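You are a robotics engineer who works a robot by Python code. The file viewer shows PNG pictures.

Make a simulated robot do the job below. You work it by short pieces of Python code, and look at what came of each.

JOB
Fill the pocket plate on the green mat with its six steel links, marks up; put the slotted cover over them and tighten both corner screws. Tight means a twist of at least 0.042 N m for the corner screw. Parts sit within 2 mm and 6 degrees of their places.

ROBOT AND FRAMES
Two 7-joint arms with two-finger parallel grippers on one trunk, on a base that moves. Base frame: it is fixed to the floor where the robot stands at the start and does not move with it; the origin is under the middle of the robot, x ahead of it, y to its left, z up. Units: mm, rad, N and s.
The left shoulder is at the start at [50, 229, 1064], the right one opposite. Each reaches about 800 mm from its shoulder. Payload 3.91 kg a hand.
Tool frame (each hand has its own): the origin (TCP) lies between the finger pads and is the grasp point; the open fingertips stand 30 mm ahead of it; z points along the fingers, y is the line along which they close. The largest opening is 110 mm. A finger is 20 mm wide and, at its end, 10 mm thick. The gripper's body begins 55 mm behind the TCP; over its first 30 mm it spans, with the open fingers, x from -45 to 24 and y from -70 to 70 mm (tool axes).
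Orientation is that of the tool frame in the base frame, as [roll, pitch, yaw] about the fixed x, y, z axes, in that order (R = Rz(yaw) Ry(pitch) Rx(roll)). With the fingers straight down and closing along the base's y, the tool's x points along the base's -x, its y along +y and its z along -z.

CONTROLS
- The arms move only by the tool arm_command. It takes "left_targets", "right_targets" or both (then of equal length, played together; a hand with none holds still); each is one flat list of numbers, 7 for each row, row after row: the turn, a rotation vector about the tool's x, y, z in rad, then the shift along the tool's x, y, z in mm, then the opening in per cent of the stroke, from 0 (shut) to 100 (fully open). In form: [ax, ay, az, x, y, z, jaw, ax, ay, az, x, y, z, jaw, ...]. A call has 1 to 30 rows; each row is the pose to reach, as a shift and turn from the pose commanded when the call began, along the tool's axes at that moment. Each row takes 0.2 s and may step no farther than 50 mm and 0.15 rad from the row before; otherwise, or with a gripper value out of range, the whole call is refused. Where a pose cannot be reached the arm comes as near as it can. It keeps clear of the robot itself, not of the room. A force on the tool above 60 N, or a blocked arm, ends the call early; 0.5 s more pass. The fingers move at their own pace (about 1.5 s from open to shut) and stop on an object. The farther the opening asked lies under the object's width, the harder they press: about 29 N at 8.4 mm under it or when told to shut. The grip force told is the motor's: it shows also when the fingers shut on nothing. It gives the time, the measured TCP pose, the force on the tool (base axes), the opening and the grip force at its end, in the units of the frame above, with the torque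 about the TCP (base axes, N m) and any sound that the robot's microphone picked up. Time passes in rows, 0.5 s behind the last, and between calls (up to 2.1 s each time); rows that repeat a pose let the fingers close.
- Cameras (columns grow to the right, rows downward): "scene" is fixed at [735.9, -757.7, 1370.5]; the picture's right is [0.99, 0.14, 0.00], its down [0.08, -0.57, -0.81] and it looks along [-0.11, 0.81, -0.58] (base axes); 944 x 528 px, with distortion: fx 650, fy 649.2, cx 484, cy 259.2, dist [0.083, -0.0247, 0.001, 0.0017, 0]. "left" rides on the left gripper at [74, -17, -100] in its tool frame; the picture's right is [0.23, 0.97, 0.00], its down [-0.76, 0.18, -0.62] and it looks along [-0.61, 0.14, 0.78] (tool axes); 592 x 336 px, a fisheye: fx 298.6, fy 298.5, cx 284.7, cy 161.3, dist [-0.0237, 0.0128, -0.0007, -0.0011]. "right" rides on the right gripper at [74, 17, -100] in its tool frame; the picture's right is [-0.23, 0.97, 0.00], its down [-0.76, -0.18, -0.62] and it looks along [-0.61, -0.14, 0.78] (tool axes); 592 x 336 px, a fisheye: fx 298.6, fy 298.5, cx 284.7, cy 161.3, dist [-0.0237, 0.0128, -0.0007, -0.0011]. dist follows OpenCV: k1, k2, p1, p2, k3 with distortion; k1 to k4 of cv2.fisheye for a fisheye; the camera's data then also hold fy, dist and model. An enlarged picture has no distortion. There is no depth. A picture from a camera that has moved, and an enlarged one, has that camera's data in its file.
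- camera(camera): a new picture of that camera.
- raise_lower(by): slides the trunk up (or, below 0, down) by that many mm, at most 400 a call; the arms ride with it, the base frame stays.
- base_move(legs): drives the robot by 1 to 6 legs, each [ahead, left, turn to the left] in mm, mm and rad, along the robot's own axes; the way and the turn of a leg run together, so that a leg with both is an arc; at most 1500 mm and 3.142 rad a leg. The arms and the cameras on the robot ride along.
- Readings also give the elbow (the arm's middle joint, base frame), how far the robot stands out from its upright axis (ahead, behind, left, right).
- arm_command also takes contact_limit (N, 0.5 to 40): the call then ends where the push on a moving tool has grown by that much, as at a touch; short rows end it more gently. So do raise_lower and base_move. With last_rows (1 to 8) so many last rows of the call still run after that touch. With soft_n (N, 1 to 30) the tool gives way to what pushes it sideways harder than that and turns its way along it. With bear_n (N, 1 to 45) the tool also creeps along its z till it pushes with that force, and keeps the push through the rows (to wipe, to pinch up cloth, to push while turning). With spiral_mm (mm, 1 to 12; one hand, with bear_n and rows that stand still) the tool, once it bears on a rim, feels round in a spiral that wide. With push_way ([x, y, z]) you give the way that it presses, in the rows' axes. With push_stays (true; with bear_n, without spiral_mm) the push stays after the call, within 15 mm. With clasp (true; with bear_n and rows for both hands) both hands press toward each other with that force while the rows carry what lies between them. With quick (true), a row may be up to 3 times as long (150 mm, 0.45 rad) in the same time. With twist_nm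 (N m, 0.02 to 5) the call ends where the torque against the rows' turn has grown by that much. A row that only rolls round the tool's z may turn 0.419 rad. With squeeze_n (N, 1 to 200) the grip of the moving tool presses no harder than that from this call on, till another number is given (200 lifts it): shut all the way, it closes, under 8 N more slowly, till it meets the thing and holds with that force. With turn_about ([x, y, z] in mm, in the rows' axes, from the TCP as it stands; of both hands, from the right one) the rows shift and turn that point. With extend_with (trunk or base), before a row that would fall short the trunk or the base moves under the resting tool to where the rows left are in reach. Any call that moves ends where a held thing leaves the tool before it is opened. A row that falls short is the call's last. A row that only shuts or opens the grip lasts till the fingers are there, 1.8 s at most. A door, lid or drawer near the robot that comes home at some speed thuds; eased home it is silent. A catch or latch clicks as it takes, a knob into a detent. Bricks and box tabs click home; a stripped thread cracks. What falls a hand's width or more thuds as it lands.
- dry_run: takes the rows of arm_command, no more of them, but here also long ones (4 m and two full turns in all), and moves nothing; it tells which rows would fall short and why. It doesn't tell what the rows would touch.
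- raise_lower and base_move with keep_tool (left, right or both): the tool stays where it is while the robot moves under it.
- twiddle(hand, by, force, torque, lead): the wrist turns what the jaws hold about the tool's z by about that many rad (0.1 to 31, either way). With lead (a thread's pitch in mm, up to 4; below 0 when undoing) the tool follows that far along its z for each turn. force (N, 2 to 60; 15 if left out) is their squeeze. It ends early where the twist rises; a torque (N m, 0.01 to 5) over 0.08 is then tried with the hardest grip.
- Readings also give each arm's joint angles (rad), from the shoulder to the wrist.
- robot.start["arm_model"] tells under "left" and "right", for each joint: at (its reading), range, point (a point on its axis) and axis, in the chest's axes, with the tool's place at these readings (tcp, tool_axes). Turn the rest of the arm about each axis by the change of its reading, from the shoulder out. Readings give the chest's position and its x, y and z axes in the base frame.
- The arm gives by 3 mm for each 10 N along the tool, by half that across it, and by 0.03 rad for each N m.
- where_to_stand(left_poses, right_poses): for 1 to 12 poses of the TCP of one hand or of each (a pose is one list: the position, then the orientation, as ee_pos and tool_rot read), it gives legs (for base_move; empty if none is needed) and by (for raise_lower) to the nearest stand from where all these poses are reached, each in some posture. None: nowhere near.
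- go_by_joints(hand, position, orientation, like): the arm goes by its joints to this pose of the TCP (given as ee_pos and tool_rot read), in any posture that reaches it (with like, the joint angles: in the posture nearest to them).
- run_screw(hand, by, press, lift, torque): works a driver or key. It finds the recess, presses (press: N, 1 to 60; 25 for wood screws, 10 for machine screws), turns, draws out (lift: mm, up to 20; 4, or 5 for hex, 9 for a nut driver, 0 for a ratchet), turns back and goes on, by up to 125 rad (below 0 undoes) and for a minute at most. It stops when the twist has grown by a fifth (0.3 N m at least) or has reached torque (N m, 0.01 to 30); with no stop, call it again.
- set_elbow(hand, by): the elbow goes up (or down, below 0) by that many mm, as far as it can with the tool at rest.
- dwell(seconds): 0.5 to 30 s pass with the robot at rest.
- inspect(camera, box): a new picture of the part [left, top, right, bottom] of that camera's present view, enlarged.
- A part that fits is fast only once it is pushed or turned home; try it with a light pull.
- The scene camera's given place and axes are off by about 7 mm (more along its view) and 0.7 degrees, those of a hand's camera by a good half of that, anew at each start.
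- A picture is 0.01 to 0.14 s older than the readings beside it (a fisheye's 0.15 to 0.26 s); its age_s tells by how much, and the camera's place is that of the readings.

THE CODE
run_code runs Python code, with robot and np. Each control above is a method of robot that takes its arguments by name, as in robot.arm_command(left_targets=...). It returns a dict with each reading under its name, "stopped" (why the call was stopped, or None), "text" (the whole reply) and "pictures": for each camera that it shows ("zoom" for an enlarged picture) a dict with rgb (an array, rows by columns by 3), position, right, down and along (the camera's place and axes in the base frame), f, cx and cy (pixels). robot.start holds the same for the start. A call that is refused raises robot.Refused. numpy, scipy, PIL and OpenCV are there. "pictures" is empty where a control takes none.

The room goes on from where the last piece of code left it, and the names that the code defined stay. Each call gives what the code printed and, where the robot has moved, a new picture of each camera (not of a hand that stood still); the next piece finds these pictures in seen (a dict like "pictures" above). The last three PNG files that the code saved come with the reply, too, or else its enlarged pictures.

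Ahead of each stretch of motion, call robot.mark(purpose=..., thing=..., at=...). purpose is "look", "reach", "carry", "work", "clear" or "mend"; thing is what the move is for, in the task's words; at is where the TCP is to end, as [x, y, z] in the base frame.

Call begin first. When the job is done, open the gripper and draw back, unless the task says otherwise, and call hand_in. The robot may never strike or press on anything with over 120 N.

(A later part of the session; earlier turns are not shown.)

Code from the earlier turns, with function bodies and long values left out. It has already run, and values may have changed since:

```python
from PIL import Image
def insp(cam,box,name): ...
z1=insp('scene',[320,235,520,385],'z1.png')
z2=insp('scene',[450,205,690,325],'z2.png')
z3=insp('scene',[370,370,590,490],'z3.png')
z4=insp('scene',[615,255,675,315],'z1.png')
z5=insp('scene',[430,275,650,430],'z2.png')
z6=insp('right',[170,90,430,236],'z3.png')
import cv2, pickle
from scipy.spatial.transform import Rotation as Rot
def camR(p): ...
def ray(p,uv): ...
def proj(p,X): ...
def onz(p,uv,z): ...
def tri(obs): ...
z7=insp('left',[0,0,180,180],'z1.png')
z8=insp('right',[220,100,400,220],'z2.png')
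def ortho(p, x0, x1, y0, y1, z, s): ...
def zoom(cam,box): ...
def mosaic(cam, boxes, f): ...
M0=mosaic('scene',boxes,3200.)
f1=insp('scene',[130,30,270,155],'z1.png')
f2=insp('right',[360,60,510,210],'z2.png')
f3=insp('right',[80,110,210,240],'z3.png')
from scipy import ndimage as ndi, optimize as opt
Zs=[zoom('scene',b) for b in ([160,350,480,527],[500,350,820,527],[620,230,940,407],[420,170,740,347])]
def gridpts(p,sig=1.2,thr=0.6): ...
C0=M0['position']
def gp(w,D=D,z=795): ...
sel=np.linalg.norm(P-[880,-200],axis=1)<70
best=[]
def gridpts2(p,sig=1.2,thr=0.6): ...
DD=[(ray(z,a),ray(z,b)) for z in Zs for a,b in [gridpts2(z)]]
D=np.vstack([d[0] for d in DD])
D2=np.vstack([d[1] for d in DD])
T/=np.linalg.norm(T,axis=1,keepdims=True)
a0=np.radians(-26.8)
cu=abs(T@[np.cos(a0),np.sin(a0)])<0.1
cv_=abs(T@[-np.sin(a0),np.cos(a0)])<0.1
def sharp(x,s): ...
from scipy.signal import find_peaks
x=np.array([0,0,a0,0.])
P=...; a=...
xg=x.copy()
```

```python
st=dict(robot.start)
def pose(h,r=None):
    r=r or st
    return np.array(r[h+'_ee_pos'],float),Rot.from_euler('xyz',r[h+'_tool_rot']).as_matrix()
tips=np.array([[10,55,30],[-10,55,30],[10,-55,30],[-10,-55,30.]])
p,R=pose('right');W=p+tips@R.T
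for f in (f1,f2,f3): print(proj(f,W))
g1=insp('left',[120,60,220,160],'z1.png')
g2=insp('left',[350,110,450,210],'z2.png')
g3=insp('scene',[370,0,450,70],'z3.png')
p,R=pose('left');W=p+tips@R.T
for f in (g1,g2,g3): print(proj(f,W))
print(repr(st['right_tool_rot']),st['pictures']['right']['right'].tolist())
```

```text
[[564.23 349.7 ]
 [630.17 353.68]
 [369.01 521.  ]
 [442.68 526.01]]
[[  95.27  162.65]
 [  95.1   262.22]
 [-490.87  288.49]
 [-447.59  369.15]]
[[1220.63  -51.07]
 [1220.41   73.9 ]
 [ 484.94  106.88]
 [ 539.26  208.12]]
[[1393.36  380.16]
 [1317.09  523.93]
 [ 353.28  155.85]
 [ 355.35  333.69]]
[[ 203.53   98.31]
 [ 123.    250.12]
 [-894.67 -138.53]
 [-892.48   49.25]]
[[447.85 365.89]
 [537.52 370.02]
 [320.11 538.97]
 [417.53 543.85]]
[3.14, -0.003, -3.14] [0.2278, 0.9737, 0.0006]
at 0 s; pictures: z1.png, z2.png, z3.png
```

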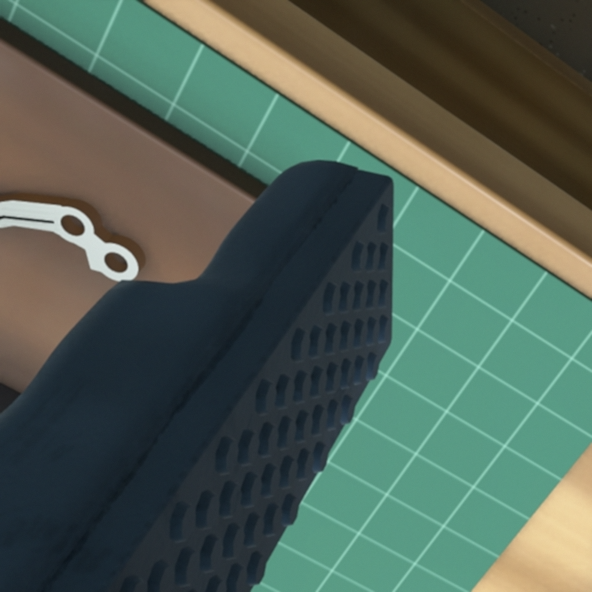

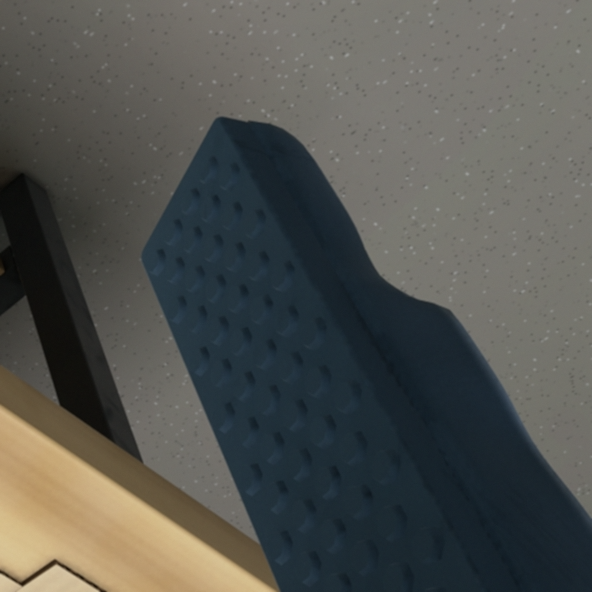

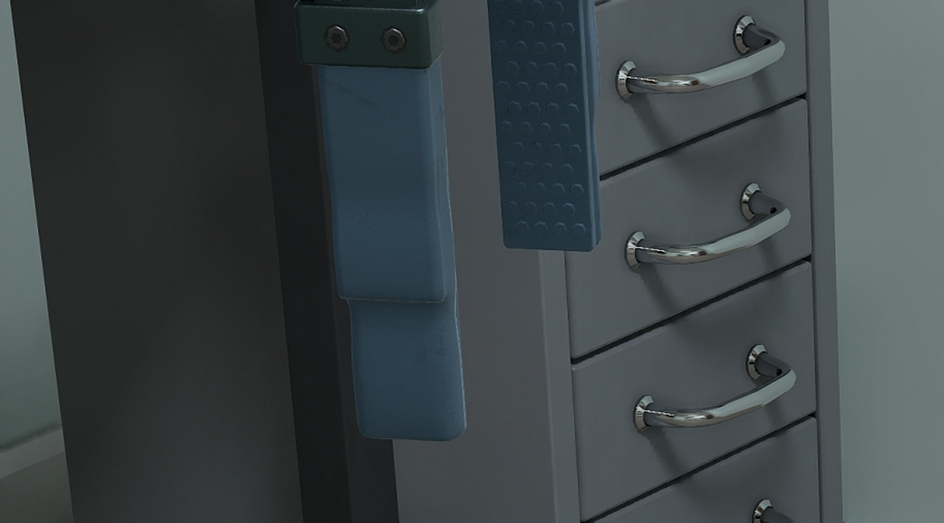

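```python
Rtilt=Rot.from_rotvec([xg[0],xg[1],0]).as_matrix()
MOUNT={}
for h in('left','right'):
    p,R=pose(h);c=st['pictures'][h]
    print(h,(R.T@(c['position']-p)).tolist(),(R.T@camR(c)).T.round(4).tolist())
def orth(M):
    U,_,V=np.linalg.svd(M);return U@V
for h,sg in(('left',-1),('right',1)):
    p,R=pose(h);c=st['pictures'][h]
    MOUNT[h]=(R.T@(c['position']-p),orth(R.T@camR(c)))
CAL={'scene':np.zeros(6),'left':np.zeros(6),'right':np.zeros(6)}
def fix(p,cam=None,cal=None,noise=None):
    cam=cam or p['cam'];c=(cal or CAL)[cam];q=dict(p);R=orth(camR(p))
    if cam=='scene':
        R2=Rot.from_rotvec(c[3:]).as_matrix()@Rtilt@R;pos=p['position']+c[:3]
    else:
        R2=R@Rot.from_rotvec(c[3:]).as_matrix();pos=p['position']+R@c[:3]
        if noise is not None:
            tp,tR=toolof(p,cam);N=Rot.from_rotvec(noise[3:]).as_matrix()
            R2=N@R2;pos=tp+noise[:3]+N@(pos-tp)
    q['position']=pos;q['right'],q['down'],q['along']=R2.T
    return q
def toolof(p,cam=None):
    cam=cam or p['cam'];R=orth(camR(p))@MOUNT[cam][1].T
    return p['position']-R@MOUNT[cam][0],R
for z in (z1,z2,z3,z4,z5,f1,g3): z['cam']='scene'
for z in (z6,z8,f2,f3): z['cam']='right'
for z in (z7,g1,g2): z['cam']='left'
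def zoom(cam,box):
    p=robot.inspect(camera=cam,box=[float(b) for b in box])['pictures']['zoom'];p['cam']=cam;return p
def insp(cam,box,name):
    p=zoom(cam,box);Image.fromarray(p['rgb']).save(name);return p
def tw(h,t,r=None):
    p,R=pose(h,r);return p+R@np.array(t,float)
FIXED=[(f1,(585,281),tw('right',[10,55,30]),3),(f1,(649,286),tw('right',[-10,55,30]),3),
 (g3,(504,248),tw('left',[10,55,30]),4),(g3,(594,251),tw('left',[-10,55,30]),4),
 (f2,(69,173),tw('right',[10,55,30]),2),(f2,(71,271),tw('right',[-10,55,30]),3),
 (f3,(460,113),tw('right',[10,-55,30]),2),(f3,(514,209),tw('right',[-10,-55,30]),3),
 (g1,(393,176),tw('left',[10,-55,30]),3),(g1,(393,342),tw('left',[-10,-55,30]),5),
 (g2,(218,115),tw('left',[10,55,30]),3),(g2,(140,256),tw('left',[-10,55,30]),5)]
OBS=[]
S=[(199,311),(714,179),(489.5,71),(435,423)]
Rr=[(123.5,198.5),(383.5,418),(460,269),(88.5,373.5)]
L=[(36,97.5),(335,395),(354,292.5),(54,261.5)]
for i in range(4): OBS+=[(z1,S[i],i,1),(z8,Rr[i],i,1),(z7,L[i],i,1)]
X0=np.array([tri([(z8,Rr[i]),(z7,L[i])])[0] for i in range(4)])
def resid(x):
    cal={'scene':x[:6],'left':x[6:12],'right':x[12:18]};X=x[18:].reshape(-1,3)
    r=[x[:3]/6,x[3:5]/0.0002,x[5:6]/0.01,x[6:9]/3,x[9:12]/0.006,x[12:15]/3,x[15:18]/0.006,[(X[0,2]-X[1,2])/0.1,(X[2,2]-X[3,2])/0.1]]
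    for p,uv,W,s in FIXED: r.append((proj(fix(p,cal=cal),W)[0]-uv)/s)
    for p,uv,i,s in OBS: r.append((proj(fix(p,cal=cal),X[i])[0]-uv)/s)
    return np.concatenate(r)
r=opt.least_squares(resid,np.r_[np.zeros(18),X0.ravel()],x_scale='jac');x=r.x
sd=np.sqrt(np.diag(np.linalg.inv(r.jac.T@r.jac)))
for k in range(3): print(x[6*k:6*k+3],np.degrees(x[6*k+3:6*k+6]),sd[6*k:6*k+3],np.degrees(sd[6*k+3:6*k+6]))
print(x[18:].reshape(-1,3),sd[18:21]);print(r.fun)
CAL={'scene':x[:6].copy(),'left':x[6:12].copy(),'right':x[12:18].copy()}
print('mat z',1370.5+x[2]-575.5*20/20.38)
```

```text
left [72.49108347362487, -15.402243689708948, -100.11844838061931] [[0.2284, 0.9735, 0.0004], [-0.7605, 0.1787, -0.6244], [-0.6079, 0.1424, 0.7812]]
right [74.47701508996501, 17.079271965886363, -101.14995151953548] [[-0.2293, 0.9733, 0.0003], [-0.76, -0.1788, -0.6248], [-0.6081, -0.1435, 0.7809]]
[ 4.35  5.3  -6.34] [ 0.   -0.    0.89] [2.6  2.2  1.02] [0.01 0.01 0.13]
[-3.79 -1.66 -3.04] [-0.23  0.37 -0.09] [0.44 0.51 0.5 ] [0.18 0.14 0.11]
[ 4.53 -0.63 -1.25] [ 0.16 -0.06 -0.33] [0.54 0.51 0.5 ] [0.16 0.16 0.14]
[[ 472.11 -185.28  820.1 ]
 [ 642.24  -84.13  820.09]
 [ 543.93  -36.63  825.42]
 [ 570.15 -232.28  825.41]] [0.9  0.95 1.01]
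[ 0.72  0.88 -1.06  0.   -0.09  1.56 -1.26 -0.55 -1.01 -0.67  1.07 -0.27  1.51 -0.21 -0.42  0.47 -0.16 -0.97  0.11  0.12 -0.38  0.46  0.28  0.17 -0.28 -0.34
 -0.16 -0.04 -0.23 -0.41 -0.26 -0.21  0.29 -0.2   0.56  1.32  0.08 -0.63 -0.37  0.98  0.33 -0.47 -0.41  0.95  0.27 -0.12 -0.63 -0.94  0.07  0.58  0.31 -0.69
 -0.54 -0.41 -0.32  0.1   0.08  1.04  1.09  0.31 -0.33 -0.64 -0.33 -0.22 -0.21  0.86  0.28 -0.2 ]
mat z 799.3931476766569
at 0 s; pictures: none, as the robot has not moved
```

```python
TM={}
for h in('left','right'):
    p,R=pose(h);c=fix(st['pictures'][h],h)
    TM[h]=(R.T@(c['position']-p),R.T@camR(c));print(h,TM[h][0],TM[h][1].T.round(4).tolist())
boxes=[[x,y,x+140,y+78] for x in (325,385) for y in (243,305)]
MP=mosaic('scene',boxes,4400.)
print(MP['rgb'].shape)
Image.fromarray(MP['rgb']).save('z1.png')
boxes=[[x,y,x+140,y+78] for x,y in ((455,212),(545,240))]
ML=mosaic('scene',boxes,4400.)
Image.fromarray(ML['rgb']).save('z2.png')
MD=zoom('scene',[270,282,390,402]);Image.fromarray(MD['rgb']).save('z3.png')
```

```text
left [  74.74  -19.82 -101.46] [[0.2336, 0.9723, -0.0037], [-0.7576, 0.1797, -0.6275], [-0.6094, 0.1493, 0.7786]]
right [  74.67   21.78 -101.73] [[-0.2255, 0.9742, 0.0047], [-0.7631, -0.1736, -0.6226], [-0.6057, -0.1439, 0.7825]]
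(945, 1357, 3)
at 0 s; pictures: z1.png, z2.png, z3.png
```

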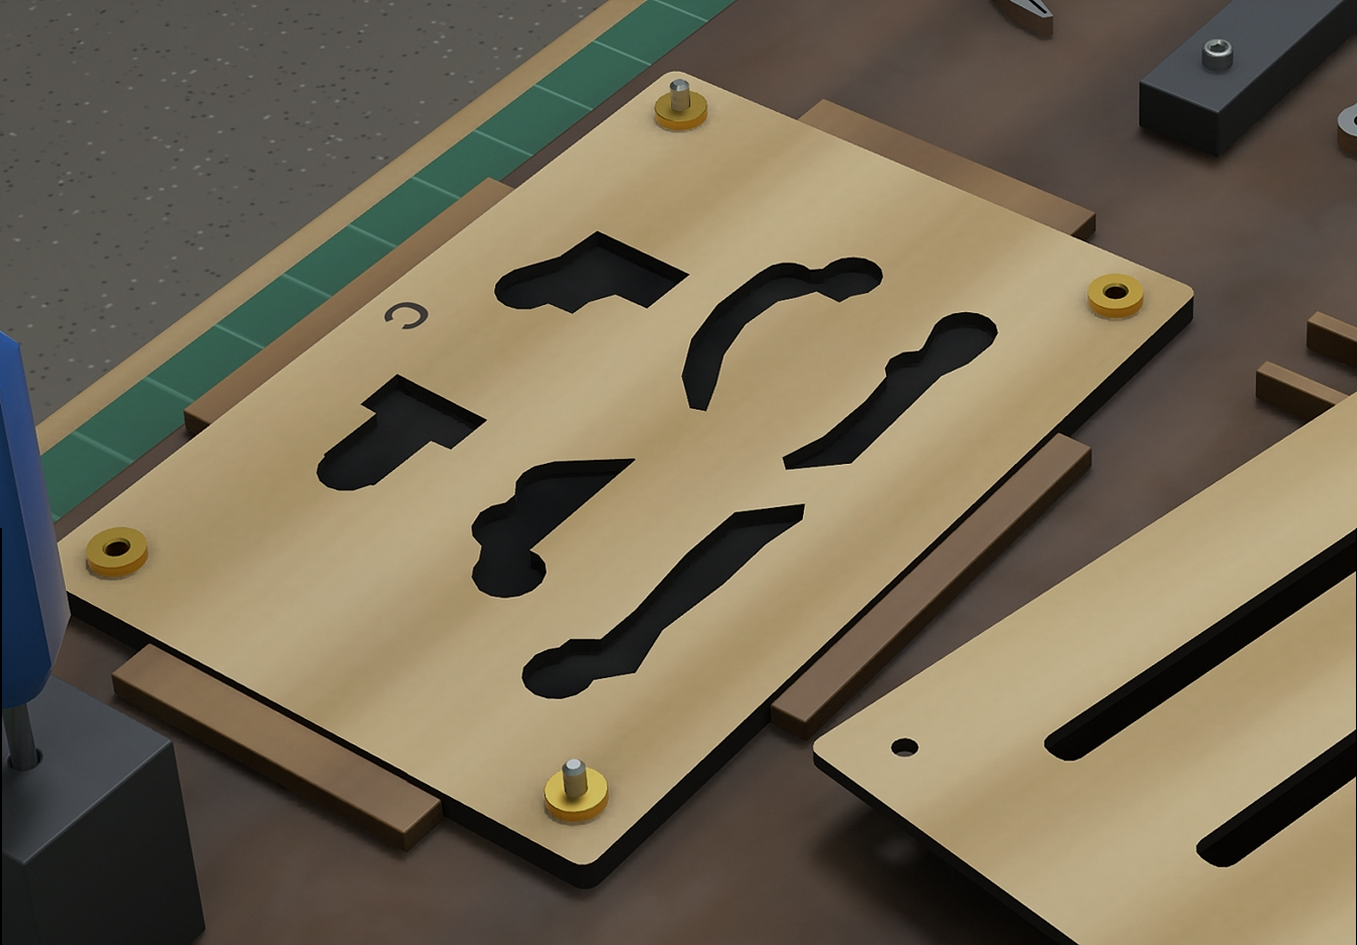

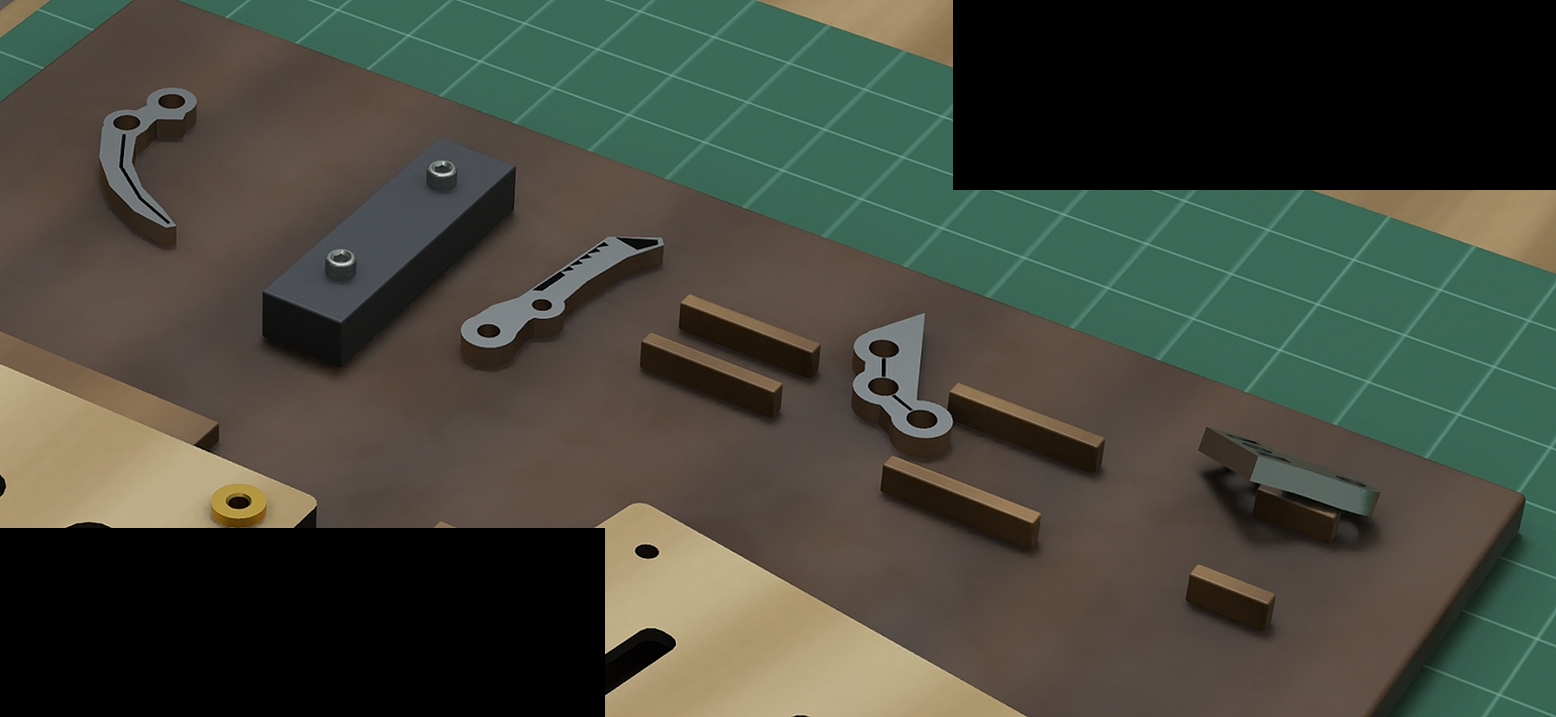

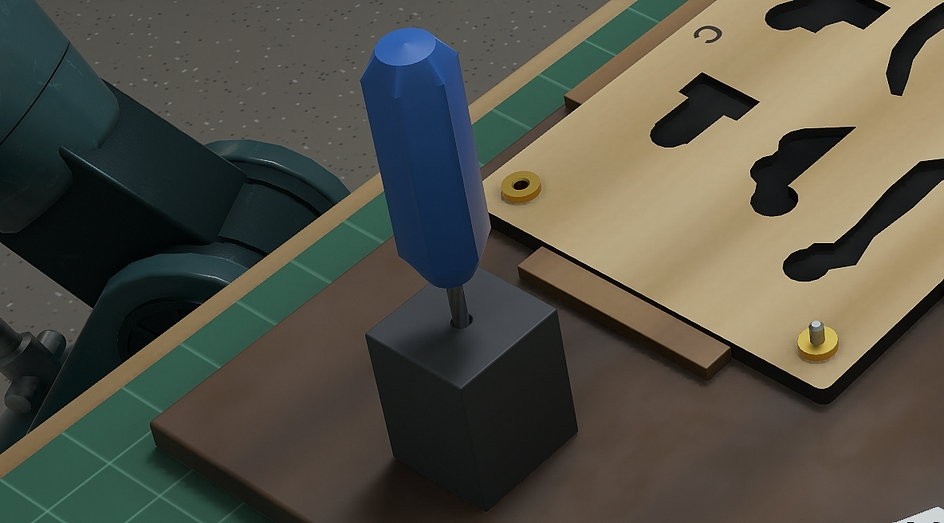

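```python
def hgt(p,base,top,z0):
    q=fix(p);B=onz(q,base,z0)[0]
    r=opt.least_squares(lambda h:proj(q,B+[0,0,h[0]])[0]-top,[5.]);return B,r.x[0].round(2),r.fun
print('board',hgt(ML,(1521,527),(1524,495),799.4),hgt(MD,(157,447),(151,424),799.4))
ZB=810.
print('plate',hgt(MP,(1192,321),(1193,293),ZB),hgt(MP,(586,889),(583,865),ZB))
print('link',hgt(ML,(176,247),(176,227),ZB),hgt(ML,(663,264),(663,243),ZB),hgt(z3,(621,345),(622,328),ZB))
print('rail',hgt(ML,(1032,550),(1034,517),ZB),'big',hgt(z3,(682,462),(684,425),ZB))
print('block',hgt(ML,(342,367),(342,323),ZB),'head',hgt(ML,(340,282),(340,268),ZB+12))
print('pocket',hgt(MP,(598,247),(597,231),ZB+4))
print('washer',hgt(MP,(1115,319),(1115,310),ZB+8))
print('dblock',hgt(MD,(485,511),(462,388),ZB))
def crop(p,box,s,name=None,gain=1,gamma=1):
    x0,y0,x1,y1=box
    im=cv2.warpAffine(p['rgb'],np.array([[s,0,-s*x0],[0,s,-s*y0]],float),(int((x1-x0)*s),int((y1-y0)*s)),flags=cv2.INTER_CUBIC)
    im=np.clip(255*(im/255.*gain)**gamma,0,255).astype(np.uint8)
    q=dict(p);q.update(rgb=im,f=p['f']*s,cx=(p['cx']-x0)*s,cy=(p['cy']-y0)*s)
    if 'fy' in q:q['fy']=p['fy']*s
    if name: Image.fromarray(im).save(name)
    return q
c1=crop(MP,(480,620,700,900),4,'z1.png',gamma=0.7)
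c2=crop(ML,(1170,400,1550,650),3,'z2.png',gamma=0.7)
c3=crop(ML,(250,130,680,390),3,'z3.png',gamma=0.7)
```

```text
board (array([896.6 , -28.72, 799.4 ]), np.float64(8.07), array([3.97, 0.89])) (array([ 399.65, -277.54,  799.4 ]), np.float64(8.69), array([-0.93,  0.28]))
plate (array([656.89, -78.78, 810.  ]), np.float64(7.15), array([-0.6 , -0.01])) (array([ 574.61, -246.07,  810.  ]), np.float64(5.86), array([ 0.56, -0.06]))
link (array([614.26,  13.14, 810.  ]), np.float64(5.31), array([-0.19,  0.  ])) (array([718.99,  22.25, 810.  ]), np.float64(5.52), array([1.49, 0.11])) (array([ 704.42, -330.67,  810.  ]), np.float64(6.4), array([-0.37, -0.01]))
rail (array([797.7 , -63.82, 810.  ]), np.float64(8.3), array([2.56, 0.36])) big (array([ 721.98, -360.8 ,  810.  ]), np.float64(13.81), array([0.22, 0.01]))
block (array([655.3 , -24.35, 810.  ]), np.float64(11.43), array([0.81, 0.01])) head (array([652.97, -10.88, 822.  ]), np.float64(3.62), array([0.25, 0.  ]))
pocket (array([535.77, -77.88, 814.  ]), np.float64(4.09), array([-0.41,  0.04]))
washer (array([643.08, -90.11, 818.  ]), np.float64(2.27), array([0.01, 0.  ]))
dblock (array([ 498.07, -294.63,  810.  ]), np.float64(44.38), array([-2.67,  0.56]))
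at 0 s; pictures: z1.png, z2.png, z3.png
```

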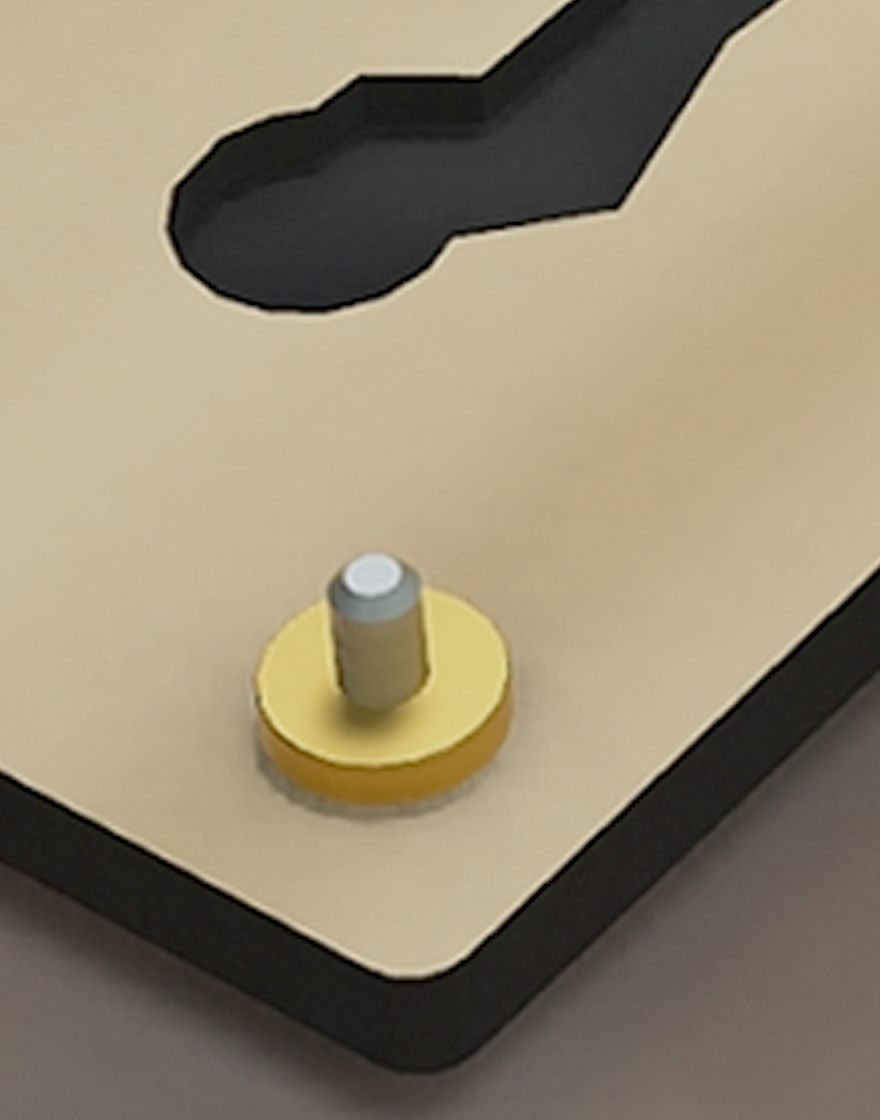

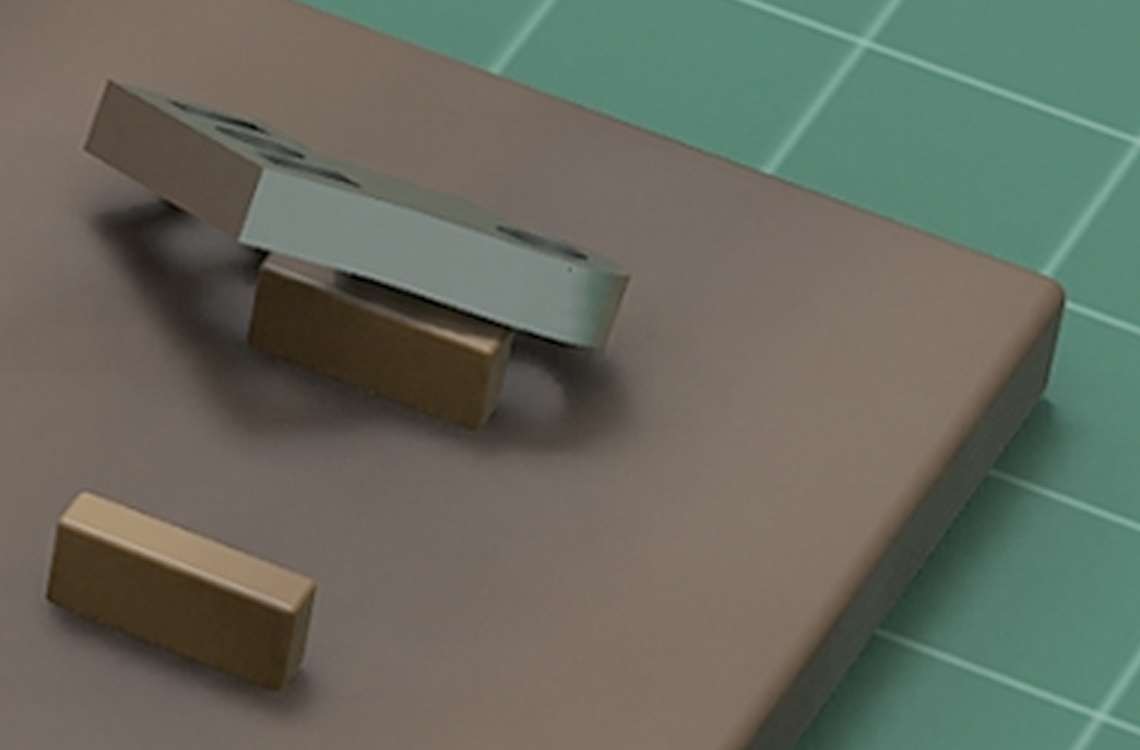

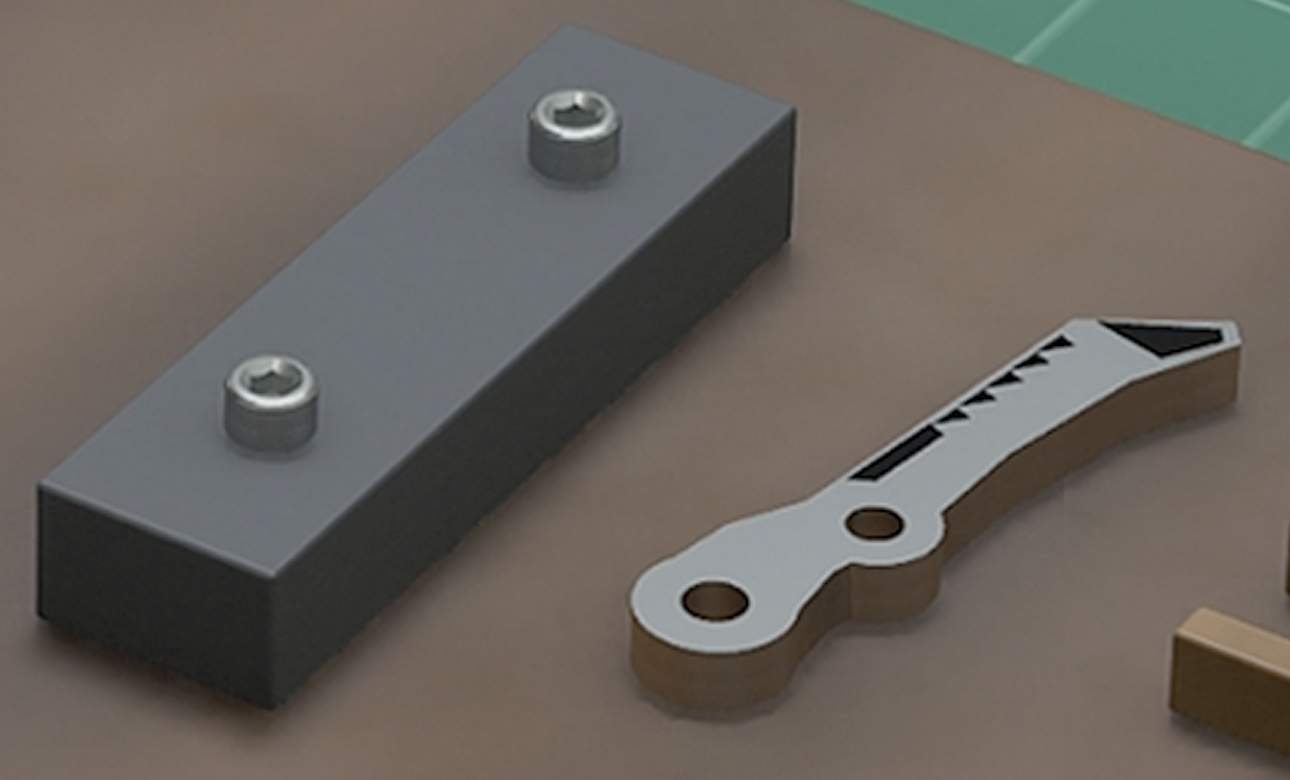

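```python
ZB=810.6;ZP=817.6;ZW=820.1
MC=mosaic('scene',[[x,y,x+140,y+78] for x in (435,510) for y in (280,348)],4400.)
Image.fromarray(MC['rgb']).save('z1.png')
from skimage import measure
```

```text
Traceback (most recent call last):
  File "code14", line 4, in <module>
    from skimage import measure
ModuleNotFoundError: No module named 'skimage'
at 0 s; pictures: z1.png
```

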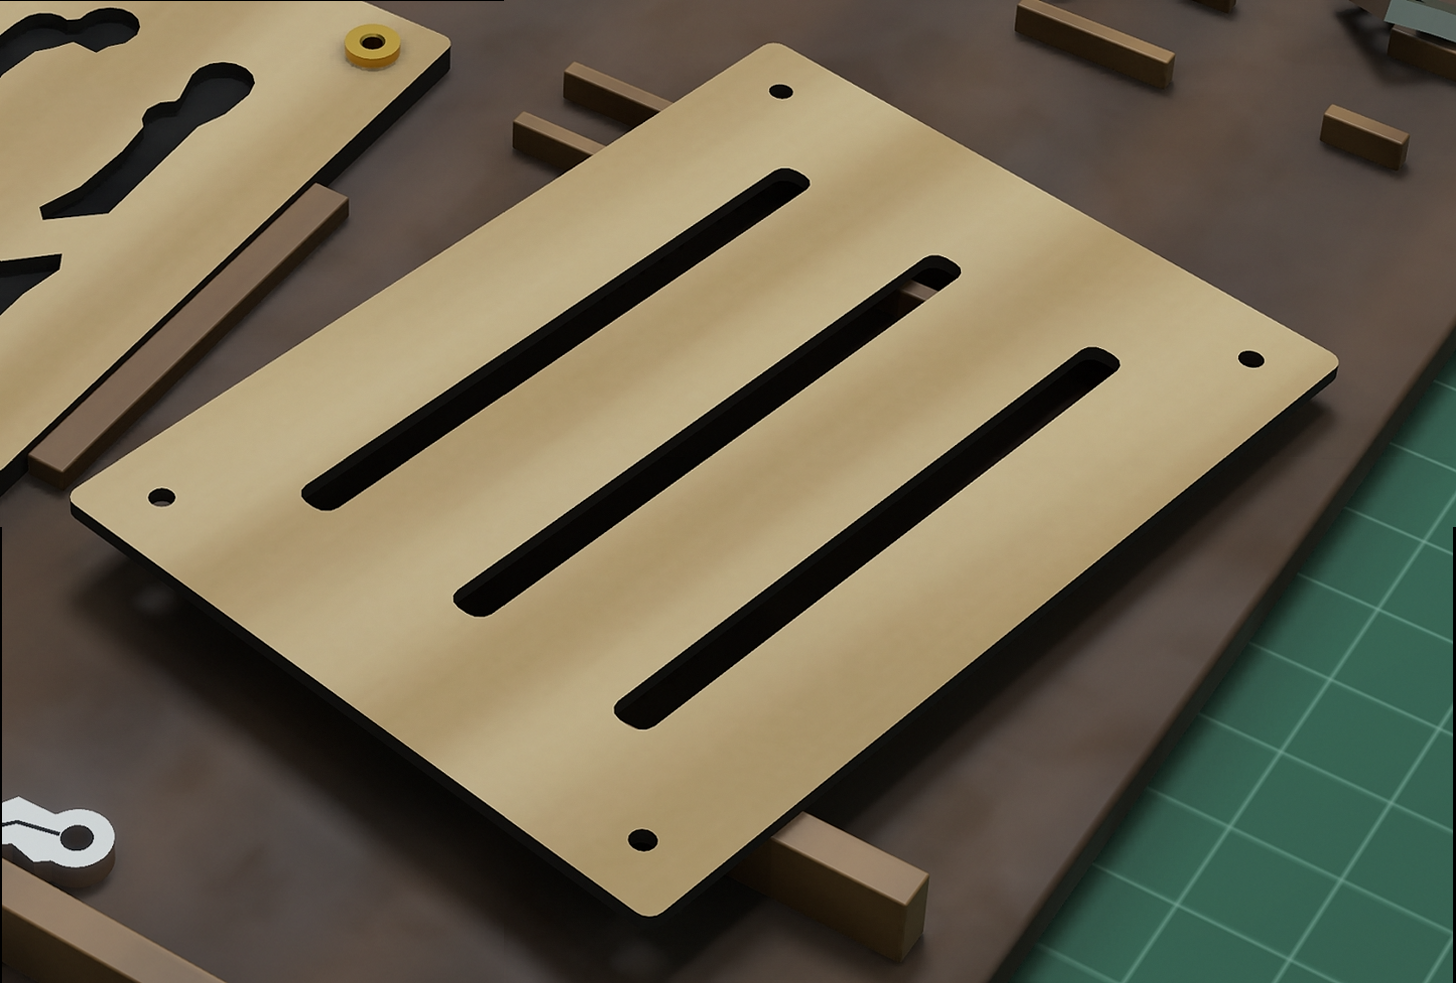

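```python
q=fix(MP)
PH=onz(q,[(117.5,547.3),(1115.5,292.3),(681,106.5),(575.7,789.2)],ZW)  # boss A, boss B, pin C, pin D
print(PH,[np.linalg.norm(PH[i]-PH[j]) for i,j in((0,2),(3,1),(0,3),(2,1))])
PC=PH.mean(0);e=(PH[2]-PH[0]+PH[1]-PH[3]);PA=np.arctan2(e[1],e[0])-np.pi/2;print(PC,np.degrees(PA))
def pnp(obs,x0):
    def res(x):
        R=Rot.from_rotvec(x[3:]).as_matrix()
        return np.concatenate([(proj(p,x[:3]+np.array(M,float).reshape(-1,3)@R.T)-np.array(uv).reshape(-1,2)).ravel() for p,uv,M in obs])
    r=opt.least_squares(res,x0,x_scale='jac');return r.x[:3],Rot.from_rotvec(r.x[3:]).as_matrix(),r.fun
a,b=(np.linalg.norm(PH[0]-PH[3])+np.linalg.norm(PH[2]-PH[1]))/4,(np.linalg.norm(PH[0]-PH[2])+np.linalg.norm(PH[3]-PH[1]))/4
HM=np.array([[-a,-b,0],[a,b,0],[-a,b,0],[a,-b,0]])
cp,cR,f=pnp([(fix(MC),[(161.7,497),(1251.3,359),(781,91.5),(642.8,840)],HM)],[720,-160,825,0,0,-0.6])
print(cp,Rot.from_matrix(cR).as_euler('xyz',degrees=True),f)
def ortho_pl(p,o,R,x0,x1,y0,y1,s,z=0):
    xs=np.arange(x1,x0,-1/s); ys=np.arange(y1,y0,-1/s)
    Y,X=np.meshgrid(ys,xs)
    P=np.stack([X,Y,np.full_like(X,z)],-1).reshape(-1,3)@R.T+o
    uv=proj(p,P).reshape(X.shape+(2,)).astype(np.float32)
    return cv2.remap(p['rgb'],uv[...,0],uv[...,1],cv2.INTER_CUBIC)
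o=ortho_pl(fix(MC),cp,cR,-80,80,-110,110,5)
Image.fromarray(o).save('z1.png')
col=o[:,550,0].astype(float)>110;print(80-np.nonzero(np.diff(col))[0]/5-0.1)
row=o[400,:,0].astype(float)>110;print(110-np.nonzero(np.diff(row))[0]/5-0.1)
row=o[int((80-a)*5),:,0].astype(float)>110;print(110-np.nonzero(np.diff(row))[0]/5-0.1)
Rz=lambda a:Rot.from_rotvec([0,0,a]).as_matrix()
PR=Rz(PA);PO=np.array([PC[0],PC[1],0])
Image.fromarray(ortho_pl(fix(MP),PO,PR,-80,80,-110,110,5,ZP)).save('z2.png')
Image.fromarray(ortho_pl(fix(M0),PO,PR,-100,300,-260,260,2.5,ZB+6)).save('z3.png')
```

```text
[[ 471.99 -185.08  820.1 ]
 [ 642.34  -84.43  820.1 ]
 [ 543.86  -36.76  820.1 ]
 [ 570.25 -232.83  820.1 ]] [np.float64(164.81691188490237), np.float64(164.98739354361024), np.float64(109.25269127177957), np.float64(109.41469570869619)]
[ 557.11 -134.77  820.1 ] -25.880655726024163
[ 719.01 -189.28  826.58] [ -2.59  -0.49 -35.85] [-0.04  0.12 -0.02  0.12  0.03 -0.13  0.03 -0.12]
[ 66.5  39.5  31.7   3.9  -4.1 -31.9 -39.7 -66.9]
[ 94.5  65.5 -65.5 -94.3]
[ 94.5  84.7  80.3 -80.1 -84.7 -94.3]
at 0 s; pictures: z1.png, z2.png, z3.png
```

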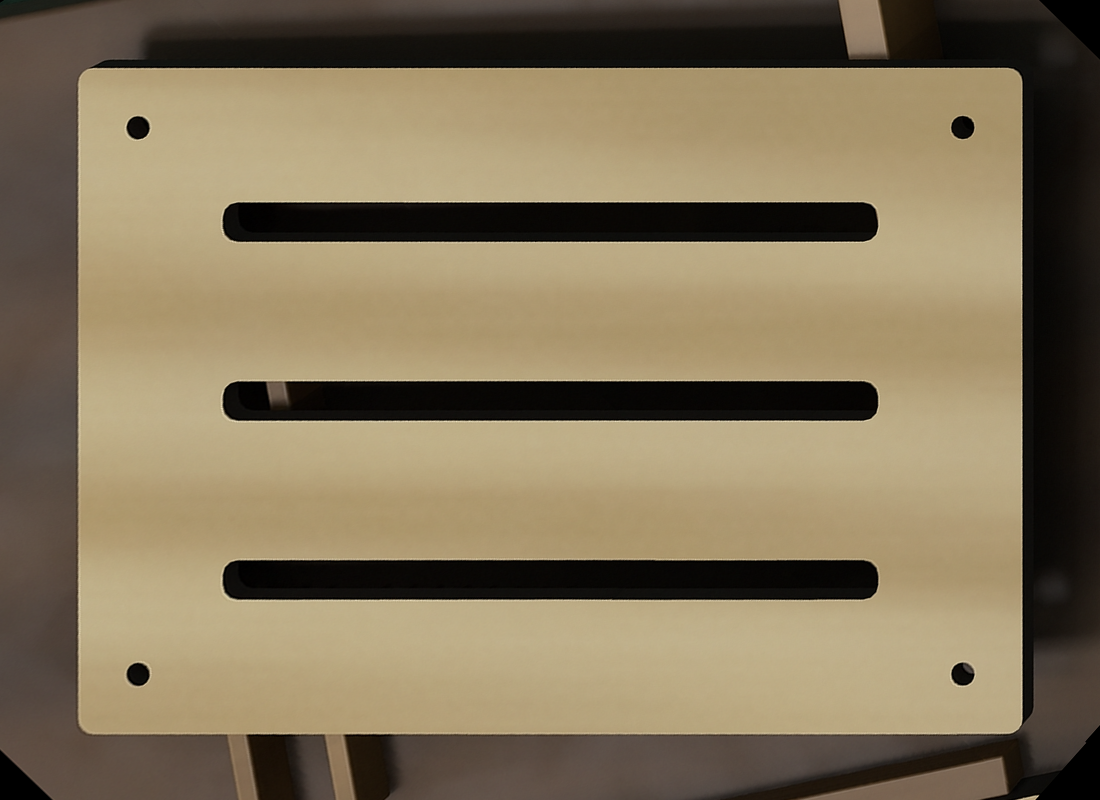

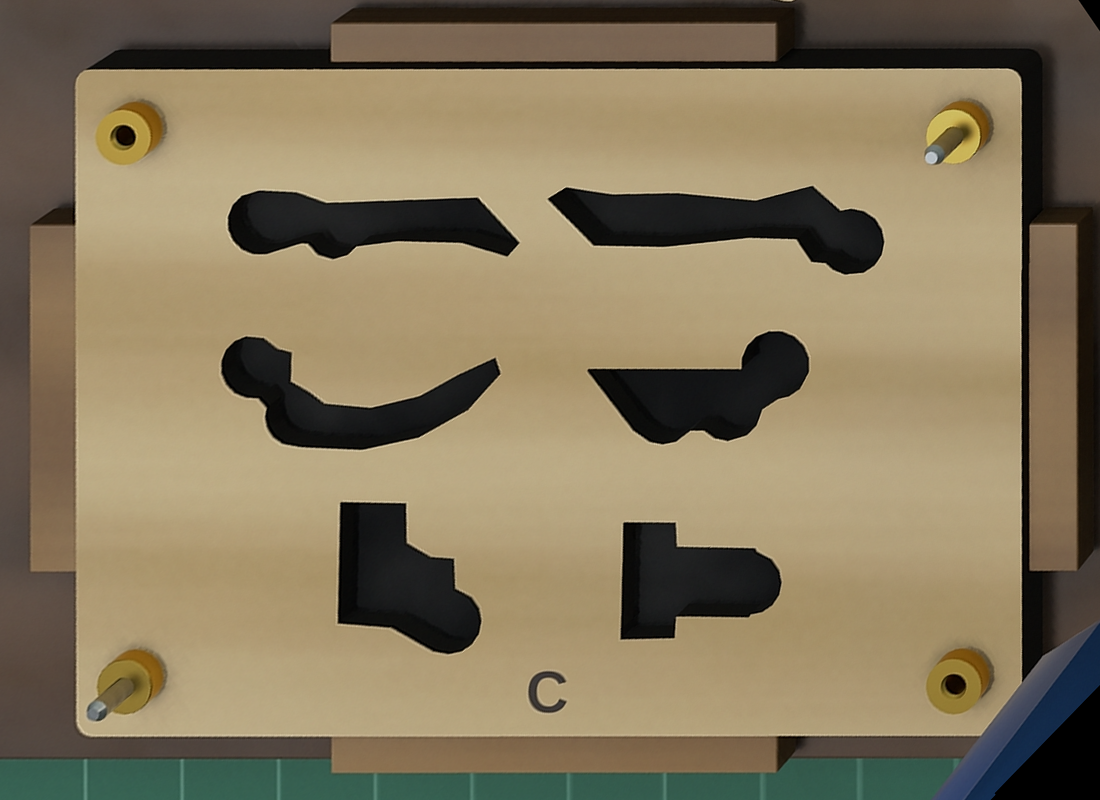

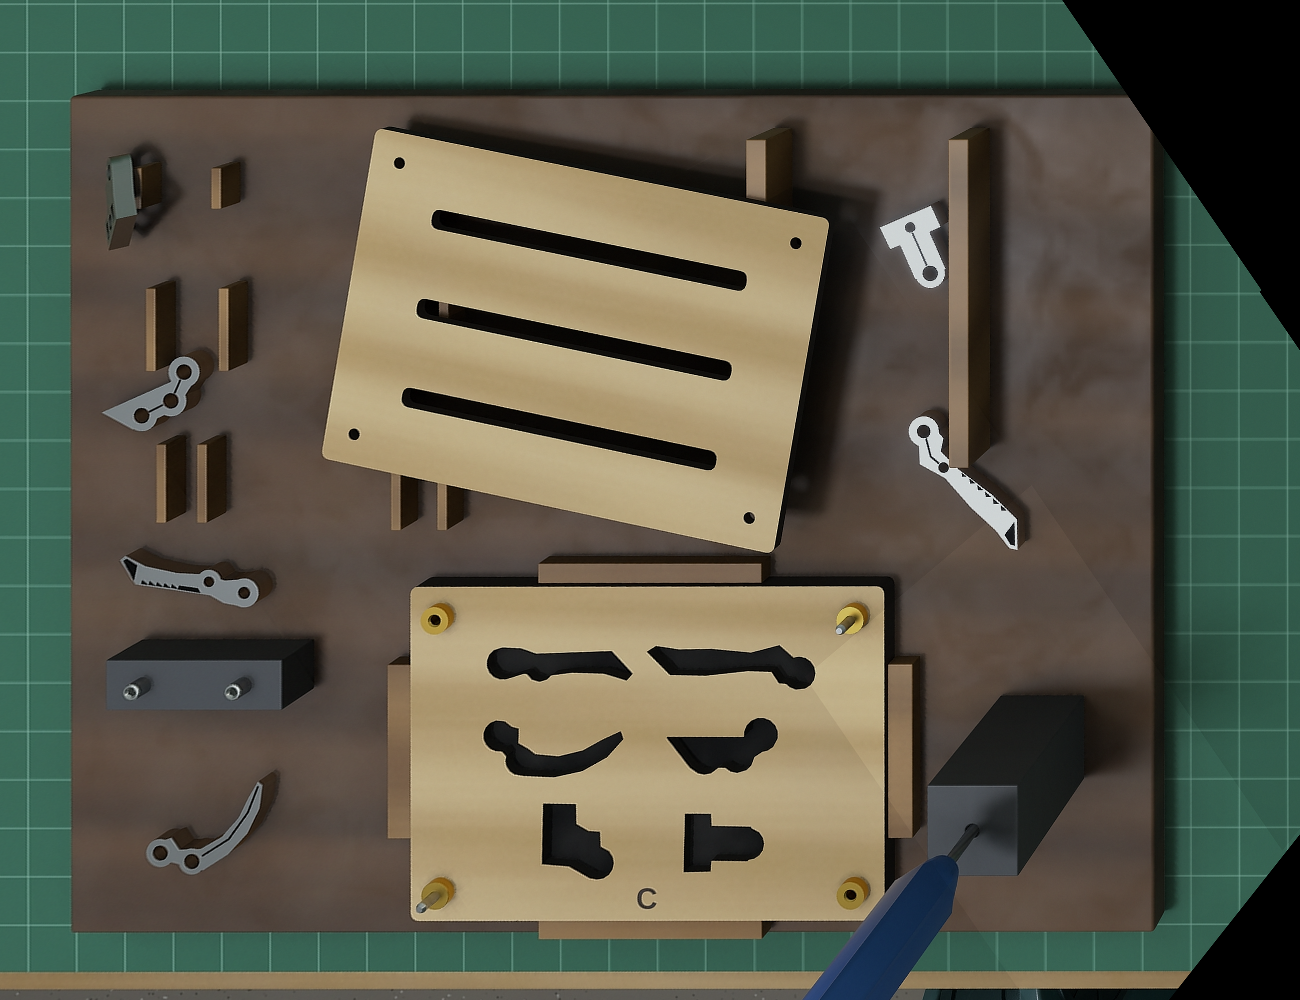

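```python
MR=mosaic('scene',[[385,380,525,458]],4400.)
def P2W(P,z=None):
    P=np.array(P,float)
    if z is not None: P=np.concatenate([P,np.full(P.shape[:-1]+(1,),z)],-1)
    return P@PR.T+PO
def W2P(W): return (np.array(W,float)-PO)@PR
S_=10
o=ortho_pl(fix(MP),PO,PR,-60,60,-75,75,S_,ZP)
m=(ndi.gaussian_filter(o[...,0].astype(float),1)<105).astype(np.uint8)
cs=[c[:,0,:] for c in cv2.findContours(m,cv2.RETR_EXTERNAL,cv2.CHAIN_APPROX_NONE)[0] if cv2.contourArea(c)>20000]
POCK={}
for c in cs:
    P=np.c_[60-c[:,1]/S_,75-c[:,0]/S_];mu=P.mean(0)
    n={(1,1):'femur',(1,-1):'long',(0,1):'claw',(0,-1):'three',(-1,1):'ell',(-1,-1):'tee'}[(int(round(mu[0]/36)),int(np.sign(mu[1])))]
    POCK[n]=P;print(n,mu,len(P))
def sdf(P,s=20,pad=25):
    lo=P.min(0)-pad;sz=((P.max(0)+pad-lo)*s).astype(int)
    m=np.zeros(sz,np.uint8);cv2.fillPoly(m,[np.round(((P-lo)*s)[:,::-1]).astype(np.int32)],1)
    d=(ndi.distance_transform_edt(1-m)-ndi.distance_transform_edt(m))/s
    d=ndi.gaussian_filter(d,1.5)
    f=lambda Q:ndi.map_coordinates(d,((np.array(Q)[...,:2]-lo)*s).reshape(-1,2).T,order=1,mode='nearest')
    f.d,f.lo,f.s=d,lo,s
    return f
SD={n:sdf(P) for n,P in POCK.items()}
R2=lambda a:np.array([[np.cos(a),-np.sin(a)],[np.sin(a),np.cos(a)]])
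def px(u,v): return np.array([300-v/2.5,260-u/2.5])
guess={'claw':(ML,px(208,842),25),'femur':(ML,px(195,582),170),'three':(ML,px(158,400),15),'tee':(MR,px(917,242),-65),'long':(MR,px(965,482),140)}
LINK={};LP={}
for n,(M,c,a) in guess.items():
    o=ortho_pl(fix(M),PO,PR,c[0]-40,c[0]+40,c[1]-40,c[1]+40,S_,ZB+6).astype(float)
    B=ndi.gaussian_filter(o[...,2],1);thr=(np.percentile(B,98.5)+55)/2
    cs=cv2.findContours((B>thr).astype(np.uint8),cv2.RETR_EXTERNAL,cv2.CHAIN_APPROX_NONE)[0]
    k=max(cs,key=cv2.contourArea)[:,0,:]
    P=np.c_[c[0]+40-k[:,1]/S_,c[1]+40-k[:,0]/S_];LINK[n]=P
    pc=POCK[n].mean(0)
    r=opt.least_squares(lambda x:SD[n]((P-x[:2])@R2(x[2])+pc)+x[3],[*P.mean(0),np.radians(a),0.5],loss='cauchy',f_scale=1.)
    r=opt.least_squares(lambda x:SD[n]((P-x[:2])@R2(x[2])+pc)+x[3],r.x,loss='cauchy',f_scale=0.15)
    LP[n]=r.x[:3];print(n,r.x[:2],np.degrees(r.x[2]).round(1),'clear',r.x[3].round(2),np.median(abs(r.fun)).round(3))
Image.fromarray(ortho_pl(fix(M0),PO,PR,60,260,40,240,5,ZB+8)).save('z1.png')
Image.fromarray(ortho_pl(fix(M0),PO,PR,60,260,-180,20,5,ZB+14)).save('z2.png')
```

```text
tee [-36.21 -27.05] 1005
ell [-35.54  30.29] 995
claw [ 0.11 39.71] 1303
three [  2.44 -30.82] 1029
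femur [35.19 36.35] 1233
long [ 35.61 -34.37] 1425
claw [-34.98 176.02] 34.9 clear 0.65 0.036
femur [ 67.3  183.94] 169.8 clear 0.64 0.052
three [141.4  197.56] 24.1 clear 0.63 0.044
tee [ 202.51 -106.83] -65.6 clear 0.62 0.042
long [ 107.13 -125.27] 136.6 clear 0.61 0.049
at 0 s; pictures: z1.png, z2.png
```

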